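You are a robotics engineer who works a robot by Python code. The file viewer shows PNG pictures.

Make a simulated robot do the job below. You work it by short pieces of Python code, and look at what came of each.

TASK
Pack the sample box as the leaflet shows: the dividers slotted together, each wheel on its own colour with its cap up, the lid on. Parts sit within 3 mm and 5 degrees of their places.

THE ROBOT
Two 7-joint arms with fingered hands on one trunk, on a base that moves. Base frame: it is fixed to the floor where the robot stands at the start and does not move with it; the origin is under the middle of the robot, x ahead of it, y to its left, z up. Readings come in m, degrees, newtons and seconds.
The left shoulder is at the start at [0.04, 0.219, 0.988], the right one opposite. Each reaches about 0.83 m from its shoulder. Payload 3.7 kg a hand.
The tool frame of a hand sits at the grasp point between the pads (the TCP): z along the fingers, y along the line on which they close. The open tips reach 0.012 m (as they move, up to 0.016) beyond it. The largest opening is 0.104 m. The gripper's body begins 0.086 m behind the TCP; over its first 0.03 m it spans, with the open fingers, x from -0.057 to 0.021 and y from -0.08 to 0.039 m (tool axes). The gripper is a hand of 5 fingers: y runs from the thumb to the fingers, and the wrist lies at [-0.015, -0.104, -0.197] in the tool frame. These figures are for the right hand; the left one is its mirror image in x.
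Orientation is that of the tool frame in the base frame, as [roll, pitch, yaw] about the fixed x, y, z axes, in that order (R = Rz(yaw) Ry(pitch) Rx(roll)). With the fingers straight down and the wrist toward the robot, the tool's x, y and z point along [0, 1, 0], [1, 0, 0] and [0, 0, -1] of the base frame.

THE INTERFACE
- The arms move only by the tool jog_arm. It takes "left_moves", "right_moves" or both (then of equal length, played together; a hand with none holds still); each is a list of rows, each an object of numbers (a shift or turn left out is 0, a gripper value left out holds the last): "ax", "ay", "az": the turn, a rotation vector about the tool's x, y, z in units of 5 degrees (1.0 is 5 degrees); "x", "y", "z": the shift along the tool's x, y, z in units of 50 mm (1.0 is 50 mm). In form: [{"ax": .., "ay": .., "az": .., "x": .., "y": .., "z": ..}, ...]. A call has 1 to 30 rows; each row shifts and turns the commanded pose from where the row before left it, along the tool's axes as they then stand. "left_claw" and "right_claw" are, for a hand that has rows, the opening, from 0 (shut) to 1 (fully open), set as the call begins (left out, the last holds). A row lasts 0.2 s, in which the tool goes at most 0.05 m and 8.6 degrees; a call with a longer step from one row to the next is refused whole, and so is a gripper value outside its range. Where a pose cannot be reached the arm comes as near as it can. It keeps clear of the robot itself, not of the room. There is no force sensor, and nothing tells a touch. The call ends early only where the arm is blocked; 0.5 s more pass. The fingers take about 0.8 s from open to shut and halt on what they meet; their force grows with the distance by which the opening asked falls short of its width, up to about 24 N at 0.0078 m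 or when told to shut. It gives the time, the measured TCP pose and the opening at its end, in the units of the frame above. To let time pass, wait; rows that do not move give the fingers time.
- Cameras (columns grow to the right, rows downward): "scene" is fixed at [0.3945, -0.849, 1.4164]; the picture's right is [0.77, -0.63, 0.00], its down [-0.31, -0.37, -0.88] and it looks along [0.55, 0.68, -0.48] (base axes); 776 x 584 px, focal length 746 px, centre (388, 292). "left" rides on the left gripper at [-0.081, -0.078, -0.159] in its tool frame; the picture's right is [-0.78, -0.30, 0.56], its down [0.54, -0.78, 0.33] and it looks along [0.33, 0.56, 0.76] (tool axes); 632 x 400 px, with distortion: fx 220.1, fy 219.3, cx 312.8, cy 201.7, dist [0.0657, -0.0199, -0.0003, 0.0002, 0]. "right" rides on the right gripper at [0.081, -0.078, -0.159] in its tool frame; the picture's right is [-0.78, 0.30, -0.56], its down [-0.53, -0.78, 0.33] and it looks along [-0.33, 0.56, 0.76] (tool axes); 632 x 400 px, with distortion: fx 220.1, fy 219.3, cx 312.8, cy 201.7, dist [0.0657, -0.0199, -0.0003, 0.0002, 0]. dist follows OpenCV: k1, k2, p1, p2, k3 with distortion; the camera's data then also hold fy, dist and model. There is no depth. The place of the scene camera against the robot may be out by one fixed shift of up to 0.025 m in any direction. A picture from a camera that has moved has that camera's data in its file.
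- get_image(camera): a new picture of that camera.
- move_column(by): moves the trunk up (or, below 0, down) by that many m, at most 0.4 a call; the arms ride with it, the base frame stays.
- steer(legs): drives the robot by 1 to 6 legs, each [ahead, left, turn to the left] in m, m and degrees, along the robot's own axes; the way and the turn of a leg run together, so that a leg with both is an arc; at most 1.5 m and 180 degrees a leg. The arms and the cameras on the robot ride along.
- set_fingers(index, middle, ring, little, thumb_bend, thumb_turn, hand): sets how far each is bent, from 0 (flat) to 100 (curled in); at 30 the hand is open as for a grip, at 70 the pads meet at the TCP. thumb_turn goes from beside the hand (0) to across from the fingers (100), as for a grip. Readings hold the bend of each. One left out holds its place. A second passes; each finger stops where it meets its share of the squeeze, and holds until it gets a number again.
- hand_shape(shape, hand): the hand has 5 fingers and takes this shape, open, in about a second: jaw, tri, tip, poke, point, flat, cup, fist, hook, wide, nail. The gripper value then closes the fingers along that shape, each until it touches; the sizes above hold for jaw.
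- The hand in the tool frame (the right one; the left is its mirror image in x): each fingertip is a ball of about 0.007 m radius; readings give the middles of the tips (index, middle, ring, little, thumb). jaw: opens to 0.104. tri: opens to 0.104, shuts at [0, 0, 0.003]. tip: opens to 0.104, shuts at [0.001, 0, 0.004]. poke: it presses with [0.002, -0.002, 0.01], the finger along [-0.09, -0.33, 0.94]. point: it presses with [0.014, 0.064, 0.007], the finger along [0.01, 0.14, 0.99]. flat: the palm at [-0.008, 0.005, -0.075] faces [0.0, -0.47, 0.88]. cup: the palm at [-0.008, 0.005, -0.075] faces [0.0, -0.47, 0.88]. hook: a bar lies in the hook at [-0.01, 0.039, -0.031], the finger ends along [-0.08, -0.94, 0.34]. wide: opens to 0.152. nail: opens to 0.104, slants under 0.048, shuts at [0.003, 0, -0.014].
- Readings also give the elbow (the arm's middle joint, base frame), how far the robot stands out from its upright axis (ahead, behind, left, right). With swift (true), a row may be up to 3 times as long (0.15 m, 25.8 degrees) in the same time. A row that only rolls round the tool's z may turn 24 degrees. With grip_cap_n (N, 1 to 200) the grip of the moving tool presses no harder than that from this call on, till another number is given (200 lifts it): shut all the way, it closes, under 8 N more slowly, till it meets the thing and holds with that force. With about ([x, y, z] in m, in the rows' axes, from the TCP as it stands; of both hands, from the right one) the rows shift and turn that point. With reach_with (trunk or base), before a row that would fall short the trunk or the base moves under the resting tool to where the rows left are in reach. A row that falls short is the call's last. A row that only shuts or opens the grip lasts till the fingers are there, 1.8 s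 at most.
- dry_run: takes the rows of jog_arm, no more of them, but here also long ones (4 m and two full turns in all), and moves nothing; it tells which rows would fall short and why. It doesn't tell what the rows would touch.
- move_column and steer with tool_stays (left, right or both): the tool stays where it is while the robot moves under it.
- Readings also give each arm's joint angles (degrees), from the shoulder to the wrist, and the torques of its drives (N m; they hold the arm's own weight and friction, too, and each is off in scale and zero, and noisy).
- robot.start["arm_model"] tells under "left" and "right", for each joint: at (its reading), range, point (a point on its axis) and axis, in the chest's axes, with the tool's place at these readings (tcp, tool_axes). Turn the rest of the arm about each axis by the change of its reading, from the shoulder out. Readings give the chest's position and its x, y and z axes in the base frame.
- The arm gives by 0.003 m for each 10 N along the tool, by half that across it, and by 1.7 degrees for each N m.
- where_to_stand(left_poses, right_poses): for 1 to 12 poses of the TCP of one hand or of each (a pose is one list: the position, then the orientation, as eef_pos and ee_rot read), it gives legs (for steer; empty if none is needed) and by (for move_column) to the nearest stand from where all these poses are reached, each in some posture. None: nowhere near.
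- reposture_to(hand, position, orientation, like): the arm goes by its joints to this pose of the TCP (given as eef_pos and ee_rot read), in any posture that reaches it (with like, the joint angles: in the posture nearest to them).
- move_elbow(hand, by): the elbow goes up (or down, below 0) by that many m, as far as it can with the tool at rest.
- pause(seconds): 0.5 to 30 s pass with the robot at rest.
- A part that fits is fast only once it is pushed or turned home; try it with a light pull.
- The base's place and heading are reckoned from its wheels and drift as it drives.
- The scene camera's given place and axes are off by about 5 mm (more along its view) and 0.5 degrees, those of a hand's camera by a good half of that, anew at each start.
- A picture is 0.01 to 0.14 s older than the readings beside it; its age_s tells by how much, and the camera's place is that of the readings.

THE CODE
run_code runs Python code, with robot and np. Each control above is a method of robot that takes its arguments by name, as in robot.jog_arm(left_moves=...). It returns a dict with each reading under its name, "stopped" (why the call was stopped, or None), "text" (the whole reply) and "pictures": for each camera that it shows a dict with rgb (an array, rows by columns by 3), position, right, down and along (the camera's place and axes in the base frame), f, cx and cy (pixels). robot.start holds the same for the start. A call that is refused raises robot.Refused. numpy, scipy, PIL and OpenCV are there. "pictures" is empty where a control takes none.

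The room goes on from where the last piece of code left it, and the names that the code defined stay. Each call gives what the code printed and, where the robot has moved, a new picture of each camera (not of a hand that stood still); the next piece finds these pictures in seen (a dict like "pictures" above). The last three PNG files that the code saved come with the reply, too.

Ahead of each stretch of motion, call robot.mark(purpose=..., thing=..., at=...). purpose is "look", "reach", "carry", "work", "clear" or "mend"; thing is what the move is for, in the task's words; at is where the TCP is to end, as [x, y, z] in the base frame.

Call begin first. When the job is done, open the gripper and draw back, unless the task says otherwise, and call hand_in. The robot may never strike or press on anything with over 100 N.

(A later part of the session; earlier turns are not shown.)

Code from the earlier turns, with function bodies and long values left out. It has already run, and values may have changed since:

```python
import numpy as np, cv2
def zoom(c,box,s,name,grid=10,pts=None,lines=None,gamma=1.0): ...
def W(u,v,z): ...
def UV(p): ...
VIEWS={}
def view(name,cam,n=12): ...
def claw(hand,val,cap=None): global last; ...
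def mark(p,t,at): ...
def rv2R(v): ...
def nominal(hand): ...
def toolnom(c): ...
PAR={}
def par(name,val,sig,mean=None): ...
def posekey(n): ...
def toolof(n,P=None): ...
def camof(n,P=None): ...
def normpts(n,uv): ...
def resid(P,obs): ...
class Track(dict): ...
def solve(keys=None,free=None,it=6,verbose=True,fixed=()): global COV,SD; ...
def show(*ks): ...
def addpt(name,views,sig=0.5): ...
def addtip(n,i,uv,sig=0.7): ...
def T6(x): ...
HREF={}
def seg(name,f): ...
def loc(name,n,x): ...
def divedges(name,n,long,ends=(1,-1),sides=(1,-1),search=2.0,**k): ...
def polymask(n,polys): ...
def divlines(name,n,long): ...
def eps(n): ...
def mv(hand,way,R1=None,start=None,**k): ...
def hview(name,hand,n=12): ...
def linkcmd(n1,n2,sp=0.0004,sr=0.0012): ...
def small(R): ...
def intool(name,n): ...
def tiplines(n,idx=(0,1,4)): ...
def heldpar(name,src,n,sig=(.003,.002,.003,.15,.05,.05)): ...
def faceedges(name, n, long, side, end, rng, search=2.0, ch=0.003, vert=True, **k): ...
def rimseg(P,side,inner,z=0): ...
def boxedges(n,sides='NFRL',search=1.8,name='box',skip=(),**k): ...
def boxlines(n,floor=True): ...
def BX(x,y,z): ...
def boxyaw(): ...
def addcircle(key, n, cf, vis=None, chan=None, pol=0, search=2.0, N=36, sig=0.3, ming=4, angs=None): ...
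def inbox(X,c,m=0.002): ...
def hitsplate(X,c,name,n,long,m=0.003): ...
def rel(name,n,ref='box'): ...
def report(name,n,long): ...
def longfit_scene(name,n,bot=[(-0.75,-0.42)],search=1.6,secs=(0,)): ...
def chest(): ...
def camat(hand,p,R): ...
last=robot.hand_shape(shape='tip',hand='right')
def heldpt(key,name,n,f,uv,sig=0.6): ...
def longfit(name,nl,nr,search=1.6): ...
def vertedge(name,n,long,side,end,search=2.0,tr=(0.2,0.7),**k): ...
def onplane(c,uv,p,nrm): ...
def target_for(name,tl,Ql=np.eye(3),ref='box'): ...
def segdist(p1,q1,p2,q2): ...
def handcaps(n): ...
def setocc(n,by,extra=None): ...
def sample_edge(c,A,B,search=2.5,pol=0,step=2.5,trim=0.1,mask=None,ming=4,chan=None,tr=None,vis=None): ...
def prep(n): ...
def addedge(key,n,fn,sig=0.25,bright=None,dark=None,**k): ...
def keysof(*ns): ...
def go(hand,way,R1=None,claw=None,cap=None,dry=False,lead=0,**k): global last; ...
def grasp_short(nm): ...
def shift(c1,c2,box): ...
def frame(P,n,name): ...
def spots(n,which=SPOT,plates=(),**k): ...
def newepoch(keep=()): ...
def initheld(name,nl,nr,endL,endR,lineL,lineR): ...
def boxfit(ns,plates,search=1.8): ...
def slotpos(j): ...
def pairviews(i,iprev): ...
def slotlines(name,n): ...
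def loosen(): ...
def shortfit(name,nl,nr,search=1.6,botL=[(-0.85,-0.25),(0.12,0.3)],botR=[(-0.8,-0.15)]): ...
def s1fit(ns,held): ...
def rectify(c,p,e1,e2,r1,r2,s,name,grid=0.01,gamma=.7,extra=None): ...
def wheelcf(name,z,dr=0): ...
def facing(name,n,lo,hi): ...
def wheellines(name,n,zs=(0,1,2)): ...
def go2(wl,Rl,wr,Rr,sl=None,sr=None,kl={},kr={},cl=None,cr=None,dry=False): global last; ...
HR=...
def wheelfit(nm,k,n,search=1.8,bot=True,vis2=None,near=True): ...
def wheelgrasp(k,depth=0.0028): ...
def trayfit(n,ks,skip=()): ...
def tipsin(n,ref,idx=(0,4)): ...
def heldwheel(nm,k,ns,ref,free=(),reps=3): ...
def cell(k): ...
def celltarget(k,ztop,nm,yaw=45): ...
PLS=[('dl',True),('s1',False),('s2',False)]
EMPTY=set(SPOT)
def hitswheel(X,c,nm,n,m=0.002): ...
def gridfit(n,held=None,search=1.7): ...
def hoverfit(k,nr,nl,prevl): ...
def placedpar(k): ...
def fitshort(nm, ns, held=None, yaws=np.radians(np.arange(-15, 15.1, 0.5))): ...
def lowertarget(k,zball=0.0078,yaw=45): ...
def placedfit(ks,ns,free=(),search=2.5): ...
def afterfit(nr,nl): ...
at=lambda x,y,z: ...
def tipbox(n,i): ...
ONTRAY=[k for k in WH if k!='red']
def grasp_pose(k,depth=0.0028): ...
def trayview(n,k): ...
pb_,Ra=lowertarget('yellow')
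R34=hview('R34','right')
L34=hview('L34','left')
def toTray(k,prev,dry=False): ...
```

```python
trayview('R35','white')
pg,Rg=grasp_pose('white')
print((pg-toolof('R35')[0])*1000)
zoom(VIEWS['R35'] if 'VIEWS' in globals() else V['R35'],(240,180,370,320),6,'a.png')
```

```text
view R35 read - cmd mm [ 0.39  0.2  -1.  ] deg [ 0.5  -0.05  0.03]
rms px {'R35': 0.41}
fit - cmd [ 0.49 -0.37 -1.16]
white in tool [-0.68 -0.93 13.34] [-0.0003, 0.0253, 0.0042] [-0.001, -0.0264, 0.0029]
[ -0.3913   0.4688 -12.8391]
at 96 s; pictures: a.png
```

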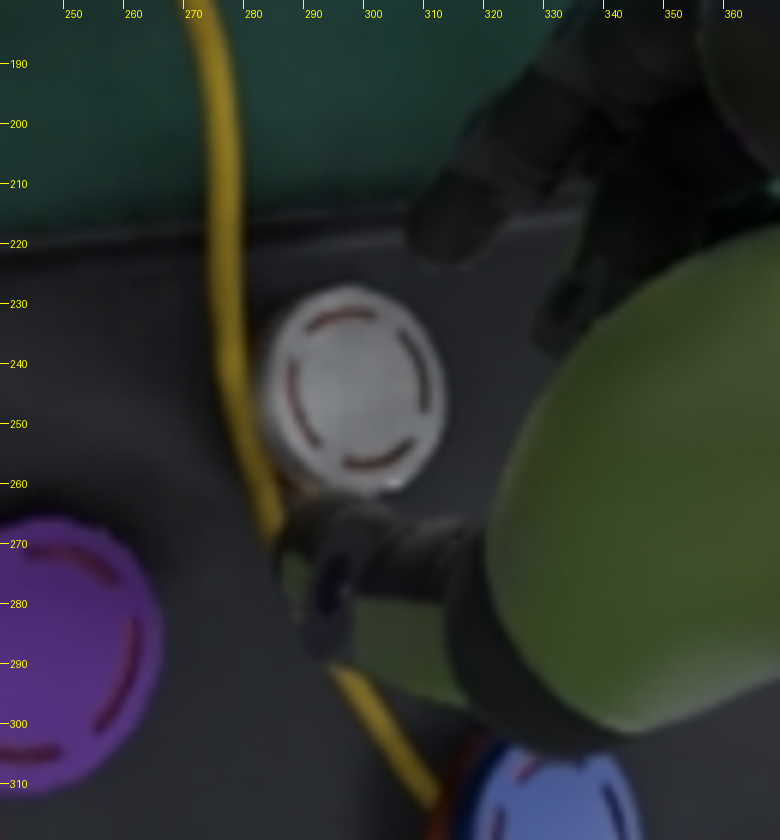

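```python
def pick(k,prev):
    pg,Rg=grasp_pose(k)
    mark('reach',k+' wheel',pg)
    r=mv('right',[pg],Rg,start=toolof(prev),v=0.005)
    if last['stopped']: return
    r=claw('right',0.0,cap=5)
pick('white','R35')
```

```text
right stopped: None t 97.0 pos [ 1.1049 -0.5002  0.8165] uv [ 0.2103 -0.4356  0.8165] rot [179.8, -0.1, 31.0] gap 0.0378 q [45.6, 65.4, -54.9, 90.0, -144.5, 78.5, -94.5]
  rows 4 err mm [-0.5  1.1 -0.2] rot err [-0.07 -0.21 -0.  ]
right stopped: None t 98.3 pos [ 1.1051 -0.5003  0.8165] uv [ 0.2105 -0.4356  0.8165] rot [179.8, -0.1, 31.0] gap 0.0255 q [45.6, 65.4, -54.9, 90.0, -144.5, 78.4, -94.5]
  tips [[-0.0002, 0.0202, 0.0041], [-0.0086, -0.0039, -0.0519], [-0.0251, -0.0065, -0.0604], [-0.0357, -0.0086, -0.0657], [0.0001, -0.0211, 0.0033]] [60.0, 96.0, 98.0, 99.0, 60.0, 100.0]
at 98 s; pictures: scene, right
```

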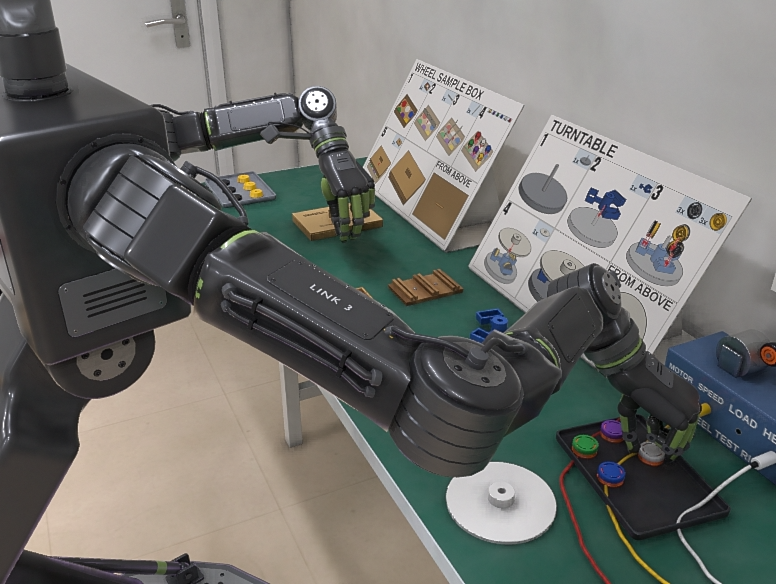

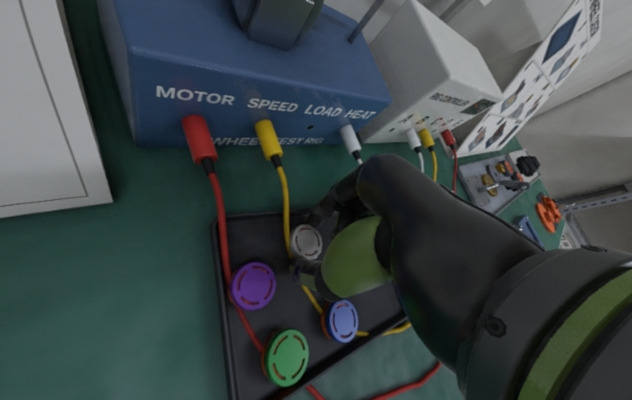

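```python
def held(k,n):
    R=hview(n,'right'); polymask(n,[HR])
    if k in ONTRAY: ONTRAY.remove(k)
    HREF['h:'+k]=np.diag([1.,-1,-1]); par('h:'+k,[0,-0.0005,0.0004,0,0,0],[.002,.002,.001,.08,.15,1e-8])
    heldwheel('h:'+k,k,[n],n)
    return R
def carry(k,n,dry=False):
    pa,Ra=celltarget(k,0.02,'h:'+k)
    p0=toolof(n)[0]
    way=[p0+[0,0,0.06],W(0.115,-0.2,0.90),pa+[0,0,0.03],pa]
    if not dry: mark('carry',k+' wheel',pa)
    return mv('right',way,Ra,start=toolof(n),v=0.04,w=7.5,rad=0.05,turn=(0.08,0.88),dry=dry)
R36=held('white','R36')
print(PAR['h:white'])
if abs(PAR['h:white'][0])<0.0025:
    carry('white','R36')
```

```text
view R36 read - cmd mm [0.01 0.69 0.18] deg [-0.09 -0.19  0.03]
rms px {'R36': 0.3}
h:white [-1.01 -0.56  0.42] [1.6 0.6] [0.4  0.49 0.85]
[-0.001  -0.0006  0.0004  0.0284  0.0102  0.    ]
right stopped: None t 103.1 pos [ 1.0217 -0.0388  0.8476] uv [ 0.0254 -0.0047  0.8476] rot [179.9, 0.0, 121.6] gap 0.0241 q [53.1, 35.2, -69.7, 121.9, -144.0, 76.8, -133.1]
  rows 18 err mm [ 0.9  0.8 -2.3] rot err [ 0.07 -0.07 -0.2 ]
at 103 s; pictures: scene, right
```

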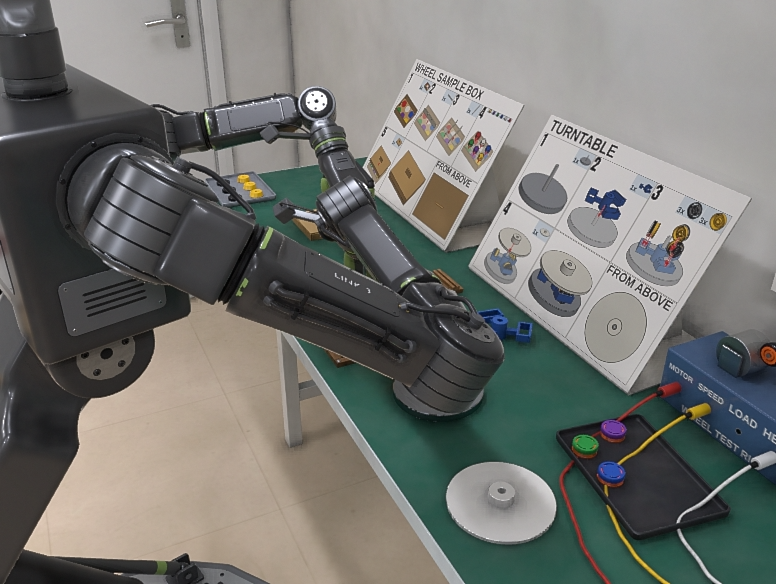

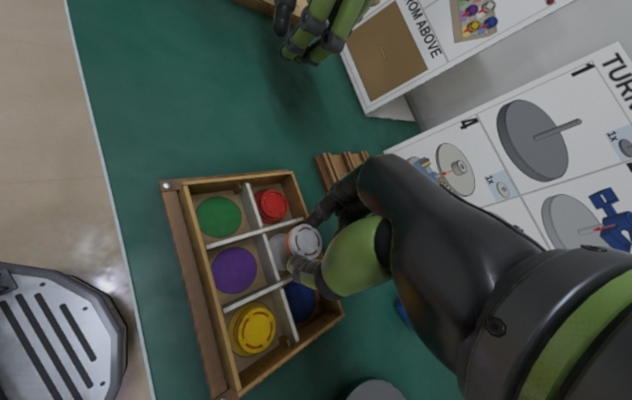

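```python
def hover(k,i):
    R=hview('R%d'%i,'right');L=hview('L%d'%i,'left');L['with']='R%d'%i;polymask('R%d'%i,[HR])
    hoverfit(k,'R%d'%i,'L%d'%i,None)
    pb_,Ra=lowertarget(k)
    print(UV(pb_),UV(toolof('R%d'%i)[0]),(pb_-toolof('R%d'%i)[0])*1000)
    return R,L
R37,L37=hover('white',37)
zoom(R37,(240,180,370,320),6,'a.png')
```

```text
view R37 read - cmd mm [ 0.4   0.49 -2.24] deg [-0.04 -0.11 -0.1 ]
view L37 read - cmd mm [ 1.34  1.3  -1.07] deg [-0.09  0.02  0.02]
rms px {'R37': 0.18, 'L37': 0.2}
wheel off cell [ 0.65  1.31 18.51] tilt 2.9 in tool [-0.03 -0.5   0.26] [ 1.1 -2.7]
fit - cmd [ 1.01  0.48 -1.67] box [ 0.0004 -0.0066  0.8295] -13.17
[ 0.0249 -0.0063  0.8408] [ 0.0256 -0.005   0.8483] [-0.9304 -1.1457 -7.4699]
at 103 s; pictures: a.png
```

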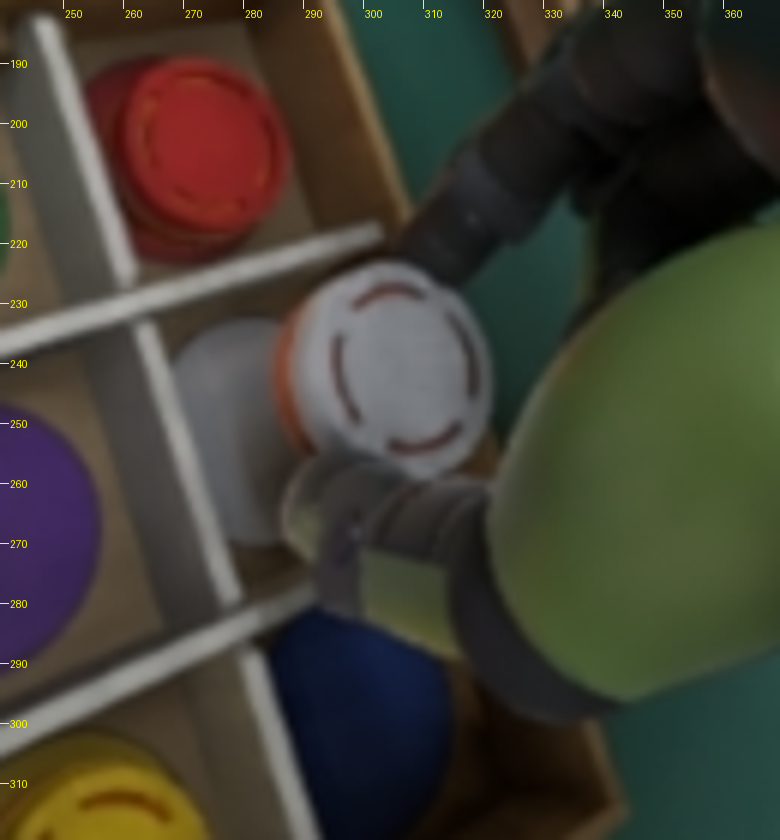

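```python
def drop(k,n):
    pb_,Ra=lowertarget(k)
    mark('carry',k+' wheel',pb_)
    r=mv('right',[pb_],Ra,start=toolof(n),v=0.005)
    if last['stopped']: return
    mark('clear',k+' wheel',pb_)
    r=claw('right',0.35)
def check(k,i):
    R=hview('R%d'%i,'right');L=hview('L%d'%i,'left');L['with']='R%d'%i;polymask('R%d'%i,[HR])
    placedpar(k); EMPTY.discard(k); afterfit('R%d'%i,'L%d'%i); placedfit([k],['R%d'%i,'L%d'%i])
    for nm,lg in PLS: report(nm,'R%d'%i,lg)
    return R,L
drop('white','R37')
R38,L38=check('white',38)
```

```text
right stopped: None t 103.9 pos [ 1.0216 -0.0408  0.8413] uv [ 0.0258 -0.0067  0.8413] rot [179.9, 0.0, 121.6] gap 0.0247 q [52.3, 35.7, -70.2, 121.7, -144.9, 75.9, -133.1]
  rows 2 err mm [ 0.9 -0.3  0.5] rot err [ 0.07 -0.07 -0.23]
right stopped: None t 105.4 pos [ 1.0213 -0.0405  0.8417] uv [ 0.0254 -0.0065  0.8417] rot [179.9, 0.1, 121.8] gap 0.0341 q [52.3, 35.6, -70.2, 121.8, -144.9, 75.9, -133.1]
  tips [[-0.0001, 0.0256, 0.0043], [-0.0096, -0.0044, -0.0483], [-0.0251, -0.0073, -0.0572], [-0.0368, -0.0079, -0.0639], [-0.0005, -0.0262, 0.0037]] [55.0, 94.0, 96.0, 98.0, 56.0, 100.0]
view R38 read - cmd mm [-0.05 -0.17  0.24] deg [-0.06 -0.15 -0.03]
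view L38 read - cmd mm [ 1.35  1.25 -1.01] deg [-0.09  0.02  0.02]
rms px {'R38': 0.16, 'L38': 0.21}
white off its spot mm [ 0.28 -1.6  11.95] [0.25 0.25 0.35]
top mid [ 0.01  1.3  -3.86] euler [ 0.18 -0.44  0.12] bottom ends [  0.32 -68.71 -25.75] [  0.04  71.44 -25.31]
top mid [ 0.24 23.13 -3.63] euler [ -0.01   0.04 -89.14] bottom ends [-45.39  22.45 -25.29] [ 45.87  23.83 -25.31]
top mid [  0.69 -24.16  -3.64] euler [ -0.15  -0.02 -90.68] bottom ends [-45.   -23.62 -25.19] [ 46.26 -24.71 -25.43]
at 105 s; pictures: scene, right
```

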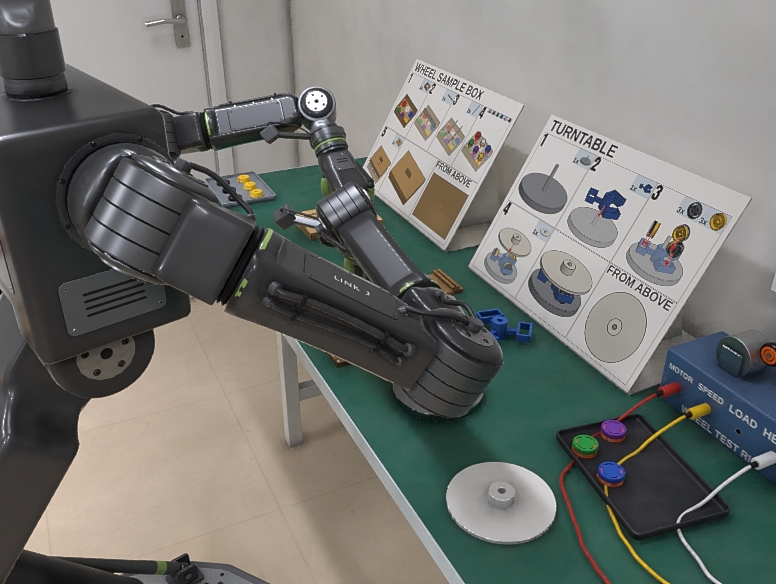

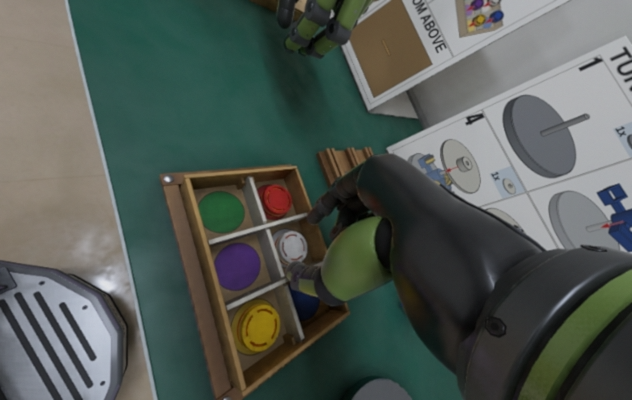

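```python
r=toTray('purple','R38')
trayview('R39','purple')
pg,Rg=grasp_pose('purple')
print((pg-toolof('R39')[0])*1000)
```

```text
right stopped: None t 109.4 pos [ 1.1033 -0.4445  0.8319] uv [ 0.1962 -0.3817  0.8319] rot [-179.8, -0.1, 72.1] gap 0.0341 q [43.0, 74.0, -55.2, 99.1, -131.8, 54.9, -128.3]
  rows 15 err mm [0.7 0.3 1.2] rot err [0.12 0.19 0.1 ]
view R39 read - cmd mm [-0.58  0.1   0.45] deg [0.06 0.22 0.11]
rms px {'R39': 0.24}
fit - cmd [-1.05  0.19 -0.3 ]
purple in tool [-0.62  0.72 14.19] [-0.0001, 0.0256, 0.0043] [-0.0005, -0.0262, 0.0037]
[  0.9823  -0.4267 -13.6977]
at 109 s; pictures: scene, right
```

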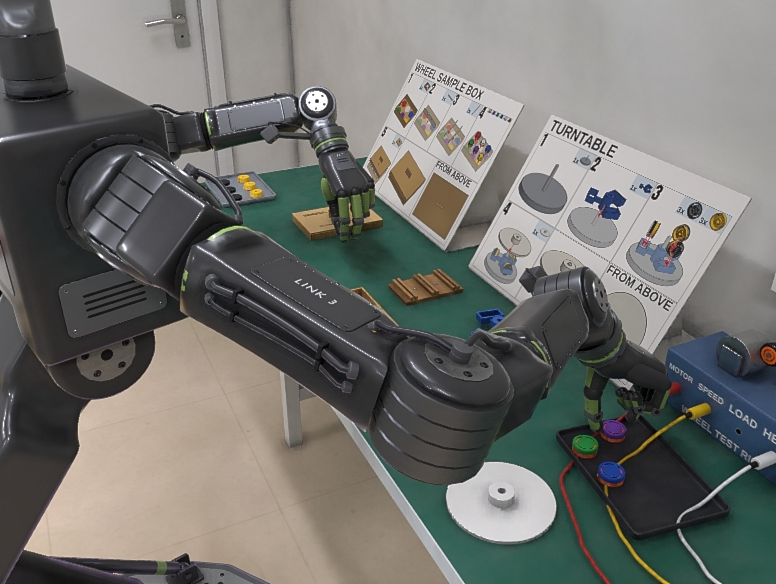

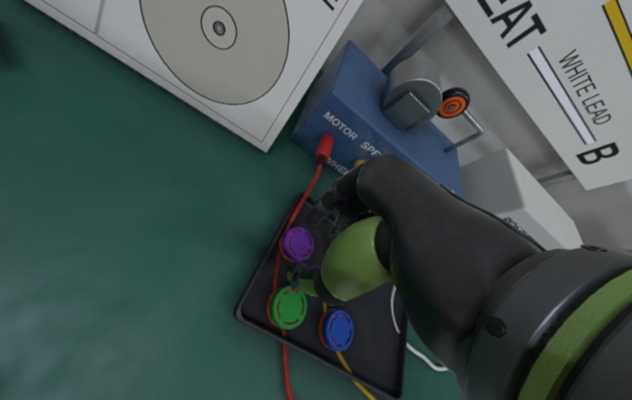

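```python
pick('purple','R39')
R40=held('purple','R40')
print(PAR['h:purple'])
```

```text
right stopped: None t 110.6 pos [ 1.1048 -0.4451  0.8172] uv [ 0.1978 -0.3819  0.8172] rot [-179.8, -0.1, 72.1] gap 0.0341 q [42.0, 72.9, -55.8, 97.7, -133.2, 53.4, -127.7]
  rows 4 err mm [2.3 0.1 0.5] rot err [0.12 0.19 0.1 ]
right stopped: None t 111.7 pos [ 1.1048 -0.4451  0.8174] uv [ 0.1978 -0.3819  0.8174] rot [-179.8, -0.1, 72.2] gap 0.0235 q [42.0, 72.9, -55.8, 97.7, -133.2, 53.4, -127.7]
  tips [[-0.0008, 0.0193, 0.0034], [-0.0088, -0.0034, -0.0501], [-0.0251, -0.0067, -0.0587], [-0.0356, -0.0074, -0.0648], [-0.0001, -0.0206, 0.0026]] [59.0, 96.0, 98.0, 99.0, 60.0, 100.0]
view R40 read - cmd mm [1.49 1.22 0.33] deg [0.09 0.23 0.18]
rms px {'R40': 0.19}
h:purple [-1.59 -0.56  0.3 ] [ 1.  -0.4] [0.4  0.51 0.84]
[-0.0016 -0.0006  0.0003  0.0178 -0.0062  0.    ]
at 112 s; pictures: scene, right
```

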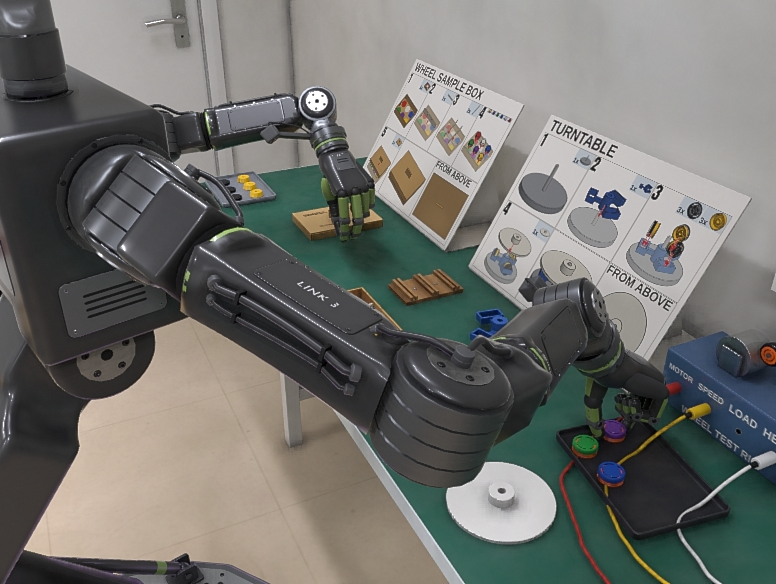

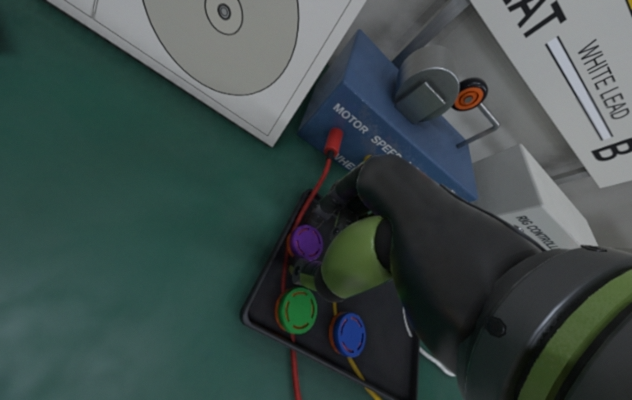

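```python
carry('purple','R40')
R41,L41=hover('purple',41)
```

```text
right stopped: None t 115.9 pos [ 0.9736 -0.029   0.8476] uv [-0.0237 -0.006   0.8476] rot [-179.7, 0.0, 121.7] gap 0.0257 q [50.3, 33.9, -71.8, 129.8, -149.0, 83.2, -127.1]
  rows 16 err mm [ 0.6 -1.1 -2.2] rot err [-0.21  0.21 -0.18]
view R41 read - cmd mm [-0.11 -0.42 -3.13] deg [-0.23  0.26 -0.13]
view L41 read - cmd mm [ 0.81  1.67 -0.46] deg [-0.11  0.03  0.01]
rms px {'R41': 0.2, 'L41': 0.21}
wheel off cell [-0.31  0.48 16.21] tilt 3.3 in tool [-1.17 -1.13 -0.04] [ 2.5 -1.9]
fit - cmd [ 0.14  0.17 -4.11] box [ 0.0004 -0.0069  0.8296] -13.04
[-0.0238 -0.0053  0.8409] [-0.0241 -0.0048  0.8457] [ 0.189  -0.5563 -4.8517]
at 116 s; pictures: scene, right
```

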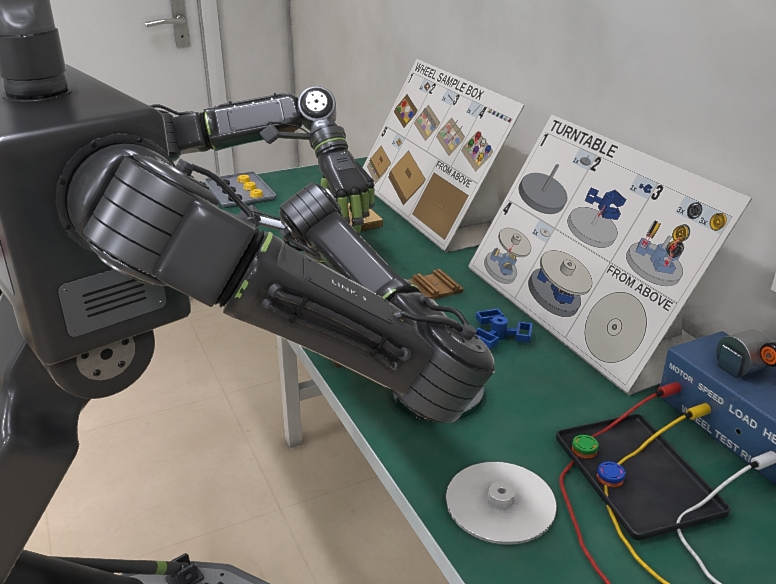

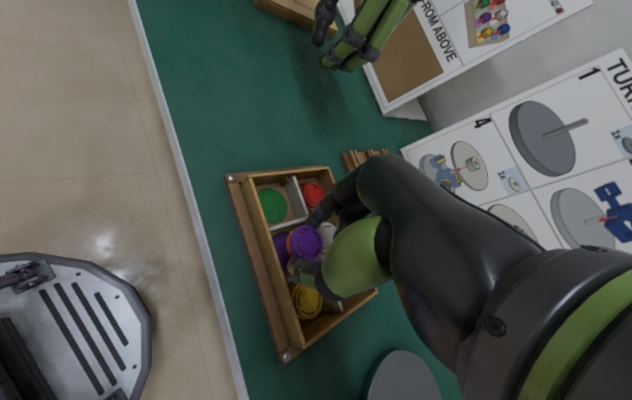

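```python
def drop(k,n,bias=0.0009):
    pb_,Ra=lowertarget(k)
    pb_=pb_+Ra[:,0]*bias
    mark('carry',k+' wheel',pb_)
    r=mv('right',[pb_],Ra,start=toolof(n),v=0.005)
    if last['stopped']: return
    mark('clear',k+' wheel',pb_)
    r=claw('right',0.35)
print(lowertarget('purple')[1][:,0], UV(W(0,0,0.8)+lowertarget('purple')[1][:,0]*0.1))
drop('purple','R41')
R42,L42=check('purple',42)
```

```text
[-0.5294  0.8484  0.    ] [-0.0707  0.0708  0.8   ]
right stopped: None t 116.4 pos [ 0.9729 -0.0276  0.8431] uv [-0.0247 -0.0048  0.8431] rot [179.7, 0.3, 121.9] gap 0.0257 q [49.7, 34.0, -72.4, 129.9, -150.5, 82.6, -126.9]
  rows 1 err mm [-0.2 -0.2  2.2] rot err [-0.   -0.42 -0.06]
right stopped: None t 117.7 pos [ 0.9731 -0.0277  0.8434] uv [-0.0244 -0.0048  0.8434] rot [179.7, 0.3, 121.6] gap 0.0357 q [49.7, 34.0, -72.4, 129.9, -150.5, 82.6, -126.9]
  tips [[0.0004, 0.0254, 0.0036], [-0.0086, -0.0038, -0.0482], [-0.0255, -0.0067, -0.057], [-0.0358, -0.0093, -0.0642], [-0.0013, -0.0255, 0.0026]] [56.0, 94.0, 96.0, 98.0, 56.0, 100.0]
view R42 read - cmd mm [-0.23 -0.59  1.91] deg [-0.04 -0.43 -0.25]
view L42 read - cmd mm [ 0.82  1.61 -0.46] deg [-0.11  0.03  0.01]
rms px {'R42': 0.22, 'L42': 0.19}
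purple off its spot mm [-1.02  0.93 12.1 ] [0.24 0.27 0.3 ]
top mid [-0.06  1.14 -3.88] euler [ 0.21 -0.57 -0.03] bottom ends [  0.13 -68.86 -25.81] [  0.19  71.29 -25.29]
top mid [ 0.56 23.09 -3.69] euler [ -0.08   0.03 -89.36] bottom ends [-45.11  22.6  -25.3 ] [ 46.16  23.61 -25.43]
top mid [  0.92 -24.27  -3.65] euler [ -0.14  -0.02 -91.03] bottom ends [-44.76 -23.46 -25.21] [ 46.5  -25.1  -25.43]
at 118 s; pictures: scene, right
```

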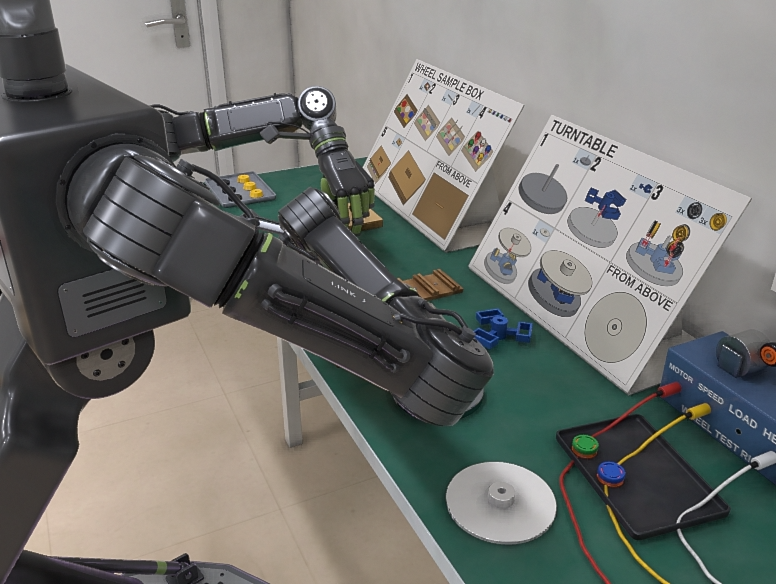

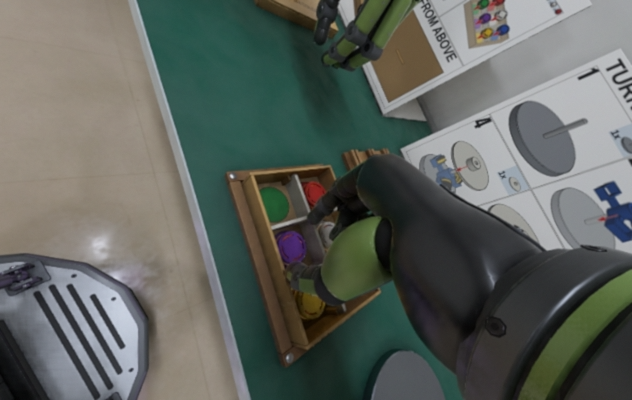

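```python
r=toTray('blue','R42')
trayview('R43','blue')
pg,Rg=grasp_pose('blue')
print((pg-toolof('R43')[0])*1000)
```

```text
right stopped: None t 123.6 pos [ 1.0392 -0.4903  0.8316] uv [ 0.144  -0.4407  0.8316] rot [179.8, -0.1, 9.1] gap 0.0362 q [44.7, 69.6, -56.1, 101.7, -141.1, 96.7, -70.5]
  rows 23 err mm [3.2 1.6 1. ] rot err [-0.15 -0.17  0.1 ]
view R43 read - cmd mm [2.54 2.12 0.12] deg [-0.1  -0.07  0.16]
rms px {'R43': 0.28}
fit - cmd [1.92 1.16 0.09]
blue in tool [-2.72 -0.08 14.59] [0.0004, 0.0254, 0.0036] [-0.0013, -0.0255, 0.0026]
[ -2.1304  -0.7036 -14.0903]
at 124 s; pictures: scene, right
```

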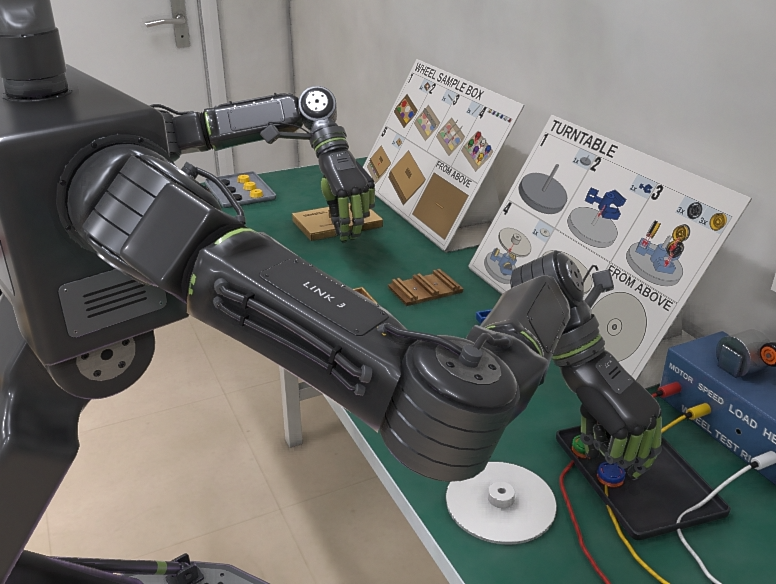

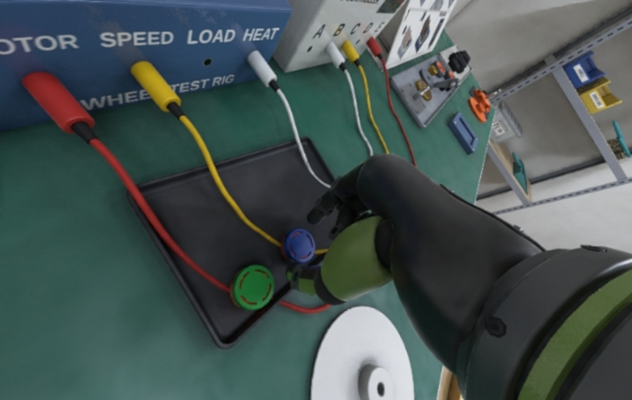

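```python
pick('blue','R43')
R44=held('blue','R44')
print(PAR['h:blue'])
```

```text
right stopped: None t 124.8 pos [ 1.0369 -0.4925  0.8176] uv [ 0.1423 -0.4434  0.8176] rot [179.8, -0.1, 9.1] gap 0.0362 q [43.4, 69.4, -56.8, 100.9, -141.9, 94.9, -69.5]
  rows 5 err mm [ 1.4 -1.1  1. ] rot err [-0.15 -0.17  0.1 ]
right stopped: None t 126.1 pos [ 1.0369 -0.4924  0.8177] uv [ 0.1423 -0.4433  0.8177] rot [179.8, -0.1, 9.1] gap 0.0252 q [43.4, 69.4, -56.8, 101.0, -141.9, 94.9, -69.5]
  tips [[-0.0003, 0.0203, 0.0034], [-0.0081, -0.0043, -0.0522], [-0.0245, -0.0068, -0.0611], [-0.036, -0.0078, -0.0678], [-0.0006, -0.0203, 0.0033]] [59.0, 97.0, 99.0, 100.0, 60.0, 100.0]
view R44 read - cmd mm [0.99 0.34 0.26] deg [-0.15 -0.06  0.12]
rms px {'R44': 0.39}
h:blue [ 0.11 -0.43  0.13] [ 1.6 -1.3] [0.42 0.51 0.85]
[ 0.0001 -0.0004  0.0001  0.0287 -0.0235  0.    ]
at 126 s; pictures: scene, right
```

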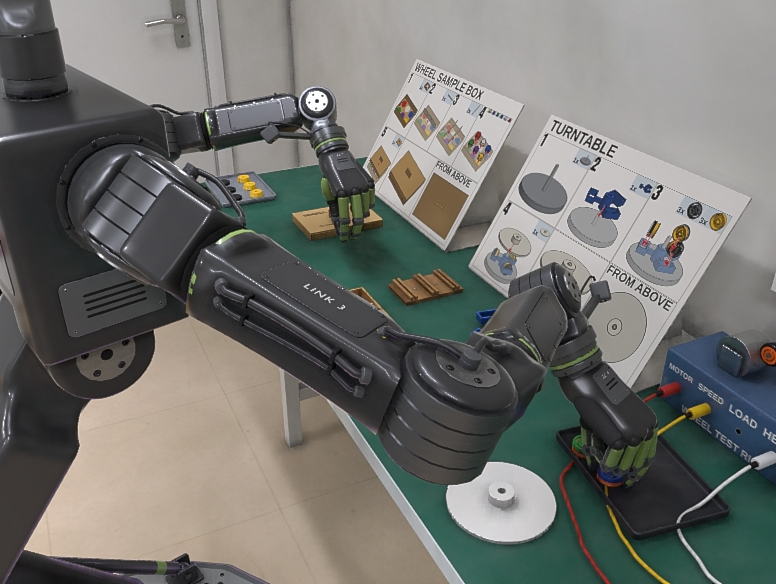

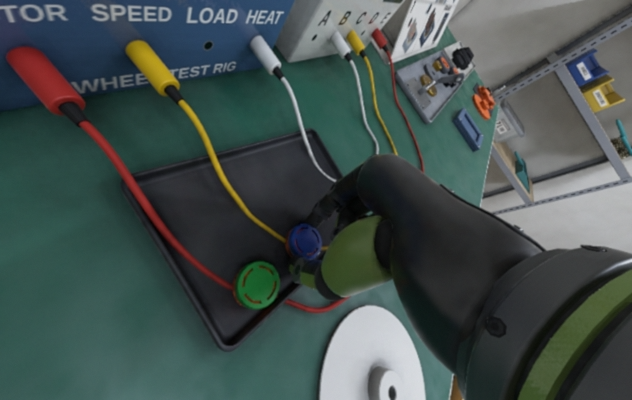

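```python
carry('blue','R44')
R45,L45=hover('blue',45)
```

```text
right stopped: None t 131.6 pos [ 1.0103 -0.0888  0.8525] uv [ 0.0255 -0.056   0.8525] rot [-180.0, -0.1, 121.7] gap 0.0241 q [52.3, 45.7, -68.5, 127.3, -140.1, 72.3, -135.0]
  rows 22 err mm [ 0.6 -1.3  2.8] rot err [ 0.07  0.07 -0.26]
view R45 read - cmd mm [-0.07 -1.11  2.06] deg [ 0.05  0.1  -0.17]
view L45 read - cmd mm [ 1.12  1.31 -0.88] deg [-0.14  0.02 -0.02]
rms px {'R45': 0.16, 'L45': 0.29}
wheel off cell [ 0.38 -0.66 20.58] tilt 2.7 in tool [ 0.29 -0.06  1.1 ] [-1.9 -2. ]
fit - cmd [ 0.07 -1.07  1.61] box [ 0.0004 -0.0069  0.8296] -13.22
[ 0.0246 -0.0551  0.8409] [ 0.025  -0.0558  0.8514] [ -0.2239   0.7077 -10.4314]
at 132 s; pictures: scene, right
```

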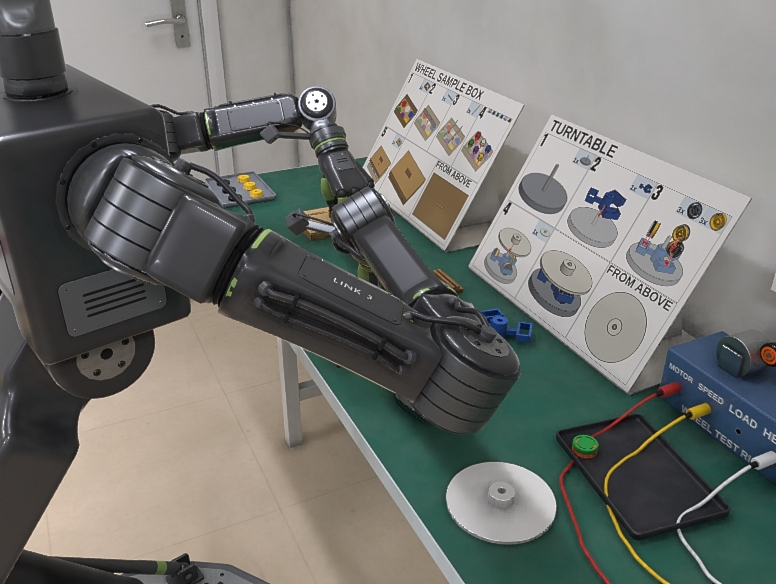

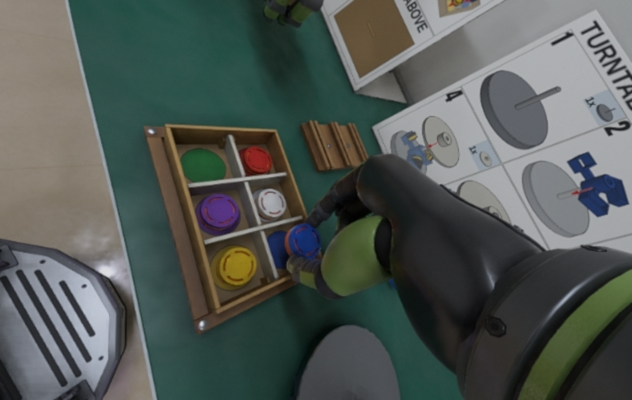

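```python
drop('blue','R45',bias=0.0005)
R46,L46=check('blue',46)
```

```text
right stopped: None t 132.7 pos [ 1.0093 -0.0878  0.8417] uv [ 0.0243 -0.0552  0.8417] rot [-179.9, -0.1, 121.7] gap 0.0241 q [51.2, 45.4, -69.3, 126.5, -141.7, 71.3, -134.9]
  rows 4 err mm [ 0.1 -0.5  0.8] rot err [ 0.    0.14 -0.08]
right stopped: None t 134.0 pos [ 1.0093 -0.0879  0.8419] uv [ 0.0244 -0.0553  0.8419] rot [-180.0, -0.1, 121.7] gap 0.0348 q [51.2, 45.4, -69.2, 126.5, -141.7, 71.3, -134.9]
  tips [[-0.0005, 0.0249, 0.0041], [-0.0077, -0.0044, -0.0476], [-0.0247, -0.0067, -0.0577], [-0.0366, -0.0074, -0.0634], [0.0002, -0.0274, 0.0032]] [55.0, 93.0, 96.0, 98.0, 57.0, 100.0]
view R46 read - cmd mm [0.13 0.16 0.61] deg [0.02 0.12 0.07]
view L46 read - cmd mm [ 1.12  1.31 -0.83] deg [-0.14  0.02 -0.02]
rms px {'R46': 0.14, 'L46': 0.17}
blue off its spot mm [-0.37 -0.15 12.28] [0.26 0.25 0.34]
top mid [ 0.01  1.32 -3.87] euler [ 0.16 -0.51  0.11] bottom ends [  0.34 -68.69 -25.73] [  0.07  71.45 -25.34]
top mid [ 0.4  23.14 -3.63] euler [ -0.04   0.04 -89.08] bottom ends [-45.25  22.42 -25.27] [ 46.01  23.89 -25.33]
top mid [  0.9  -24.24  -3.56] euler [ -0.04   0.   -90.66] bottom ends [-44.74 -23.71 -25.2 ] [ 46.52 -24.77 -25.26]
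at 134 s; pictures: scene, right
```

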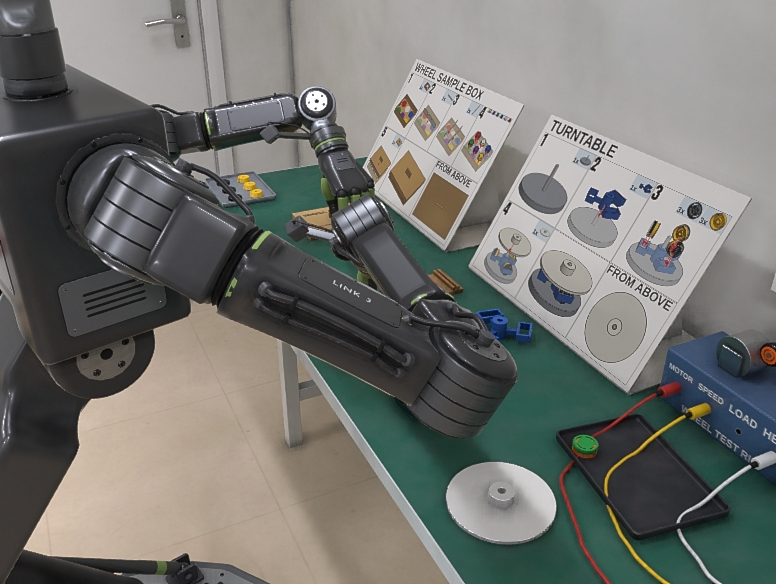

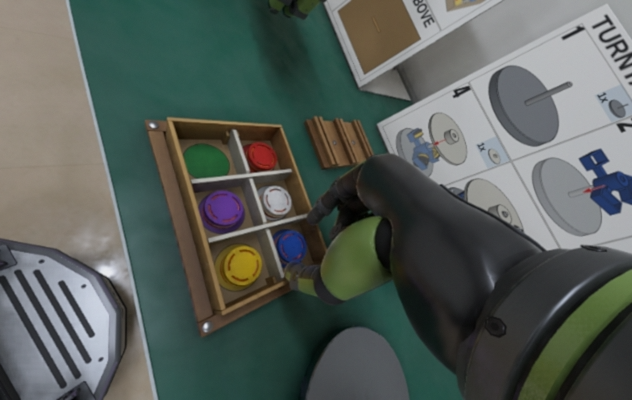

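```python
r=toTray('green','R46')
trayview('R47','green')
pg,Rg=grasp_pose('green')
print((pg-toolof('R47')[0])*1000)
```

```text
right stopped: None t 140.0 pos [ 1.0525 -0.4415  0.8305] uv [ 0.146  -0.3902  0.8305] rot [-179.8, 0.1, 1.3] gap 0.0348 q [64.8, 63.4, -78.9, 99.7, -133.0, 102.0, -55.2]
  rows 25 err mm [ 1.1  0.1 -0.2] rot err [0.17 0.15 0.3 ]
view R47 read - cmd mm [ 0.84  0.03 -0.51] deg [0.2  0.15 0.3 ]
rms px {'R47': 0.33}
fit - cmd [ 0.06  0.23 -0.55]
green in tool [-0.59 -0.13 13.95] [-0.0005, 0.0249, 0.0041] [0.0002, -0.0274, 0.0032]
[ -0.1114  -0.2147 -13.4464]
at 140 s; pictures: scene, right
```

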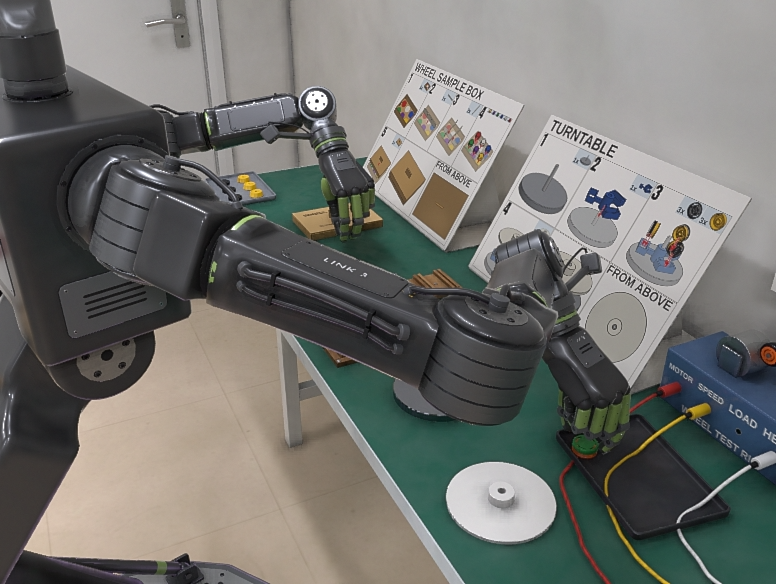

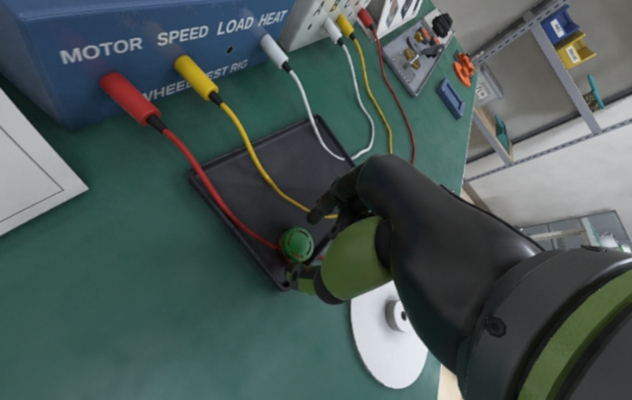

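```python
pick('green','R47')
R48=held('green','R48')
print(PAR['h:green'])
```

```text
right stopped: None t 141.2 pos [ 1.0538 -0.4423  0.8179] uv [ 0.1475 -0.3906  0.8179] rot [180.0, -0.3, 0.8] gap 0.0348 q [63.5, 62.9, -79.6, 98.9, -134.0, 100.7, -54.0]
  rows 4 err mm [ 2.5 -0.4  1.2] rot err [ 0.07 -0.29 -0.2 ]
right stopped: None t 142.3 pos [ 1.0538 -0.4426  0.8179] uv [ 0.1475 -0.3909  0.8179] rot [180.0, -0.3, 0.8] gap 0.0218 q [63.5, 62.9, -79.6, 98.9, -134.1, 100.7, -54.0]
  tips [[-0.0006, 0.0185, 0.0049], [-0.0076, -0.0035, -0.0511], [-0.0246, -0.007, -0.059], [-0.0364, -0.008, -0.0647], [0.0, -0.0209, 0.0035]] [60.0, 95.0, 97.0, 98.0, 60.0, 100.0]
view R48 read - cmd mm [ 1.22 -0.59  0.43] deg [ 0.11 -0.23 -0.14]
rms px {'R48': 0.25}
h:green [ 0.02 -1.4   0.27] [ 0.3 -1.3] [0.52 0.58 0.91]
[ 0.     -0.0014  0.0003  0.0054 -0.0225  0.    ]
at 142 s; pictures: scene, right
```

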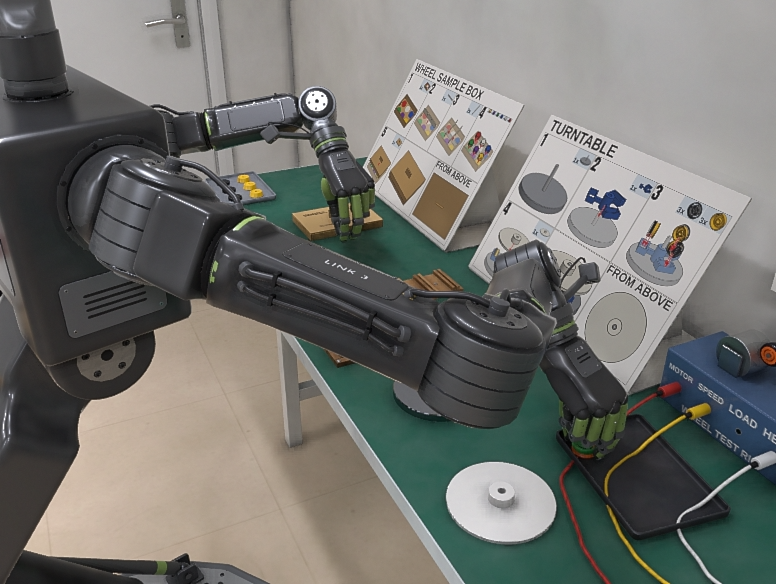

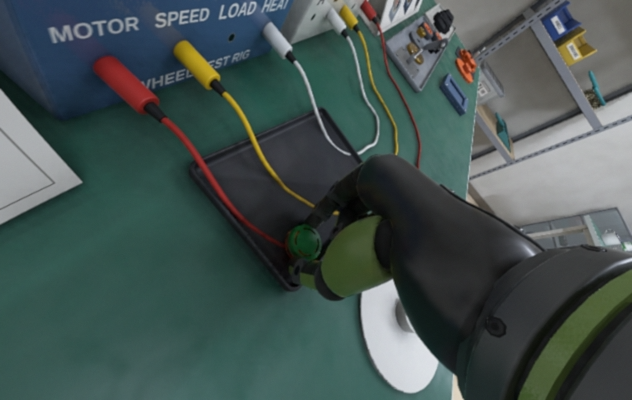

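```python
carry('green','R48',dry=True)
carry('green','R48')
R49,L49=hover('green',49)
```

```text
23 every row is in reach
right fingertips at the last pose, as now bent (base frame): [[1.002, 0.029, 0.844], [0.988, 0.01, 0.9], [0.993, -0.006, 0.908], [0.998, -0.016, 0.914], [0.968, 0.008, 0.846]]
right stopped: None t 147.9 pos [0.9857 0.0181 0.8505] uv [-0.0225  0.0426  0.8505] rot [-179.9, 0.0, 121.7] gap 0.0211 q [71.0, 26.7, -91.8, 123.3, -144.3, 76.1, -110.6]
  rows 23 err mm [0.1 0.3 0.6] rot err [-0.07  0.07 -0.1 ]
view R49 read - cmd mm [-0.83  0.94 -0.53] deg [-0.1   0.04 -0.01]
view L49 read - cmd mm [ 1.44  1.87 -0.97] deg [-0.12  0.06 -0.04]
rms px {'R49': 0.19, 'L49': 0.35}
wheel off cell [ 0.18  1.44 18.35] tilt 4.2 in tool [ 0.02 -1.26  0.7 ] [-0.4 -4.2]
fit - cmd [-0.21  1.3  -1.24] box [ 0.0003 -0.0068  0.8297] -13.11
[-0.0229  0.0422  0.841 ] [-0.0227  0.0436  0.8486] [-0.5052 -1.3809 -7.6889]
at 148 s; pictures: scene, right
```

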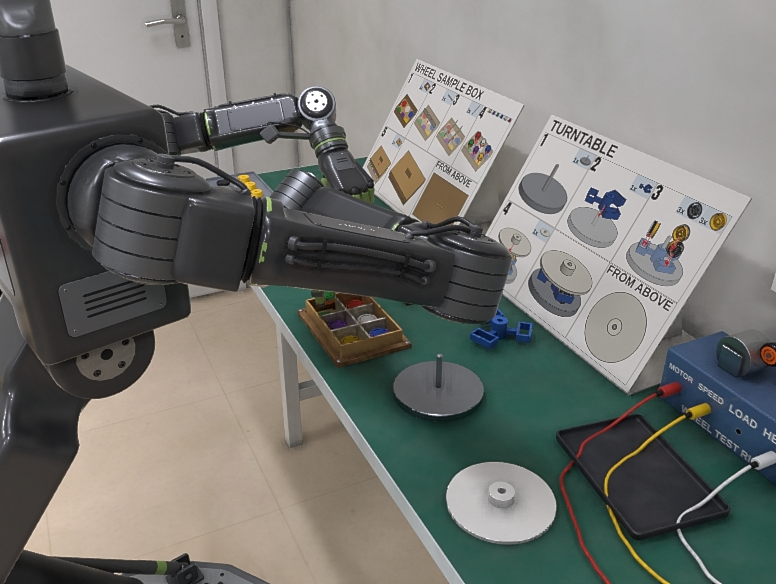

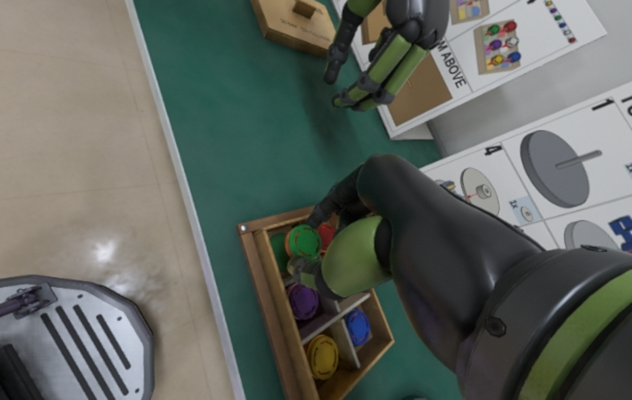

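```python
drop('green','R49',bias=0.0005)
R50,L50=check('green',50)
S50=view('S50','scene')
zoom(S50,(280,270,430,380),7,'a.png')
```

```text
right stopped: None t 148.8 pos [0.9842 0.0172 0.8419] uv [-0.0237  0.0414  0.8419] rot [-179.9, 0.0, 121.7] gap 0.0211 q [70.1, 26.8, -92.5, 122.9, -145.6, 75.4, -110.4]
  rows 2 err mm [-0.5 -1.1  0.9] rot err [-0.07  0.07 -0.19]
right stopped: None t 150.1 pos [0.9846 0.0169 0.8423] uv [-0.0233  0.0412  0.8423] rot [-179.9, 0.0, 121.7] gap 0.0386 q [70.1, 26.9, -92.5, 122.9, -145.5, 75.4, -110.5]
  tips [[0.0001, 0.0254, 0.0047], [-0.008, -0.0044, -0.0482], [-0.0256, -0.0061, -0.0574], [-0.0365, -0.0067, -0.0653], [-0.0002, -0.0273, 0.0027]] [55.0, 93.0, 96.0, 98.0, 55.0, 100.0]
view R50 read - cmd mm [ 0.11 -1.2   0.35] deg [-0.09  0.04 -0.1 ]
view L50 read - cmd mm [ 1.45  1.87 -0.97] deg [-0.12  0.05 -0.05]
rms px {'R50': 0.22, 'L50': 0.25}
green off its spot mm [ 0.25 -0.62 11.88] [0.22 0.25 0.31]
top mid [ 0.11  1.5  -3.9 ] euler [ 0.19 -0.61  0.11] bottom ends [  0.48 -68.5  -25.81] [  0.2   71.64 -25.33]
top mid [ 0.95 23.03 -3.62] euler [ -0.07   0.04 -89.31] bottom ends [-44.71  22.49 -25.23] [ 46.56  23.6  -25.34]
top mid [  1.17 -24.25  -3.58] euler [ -0.01   0.02 -90.85] bottom ends [-44.46 -23.56 -25.24] [ 46.8  -24.92 -25.26]
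at 150 s; pictures: scene, right, a.png
```

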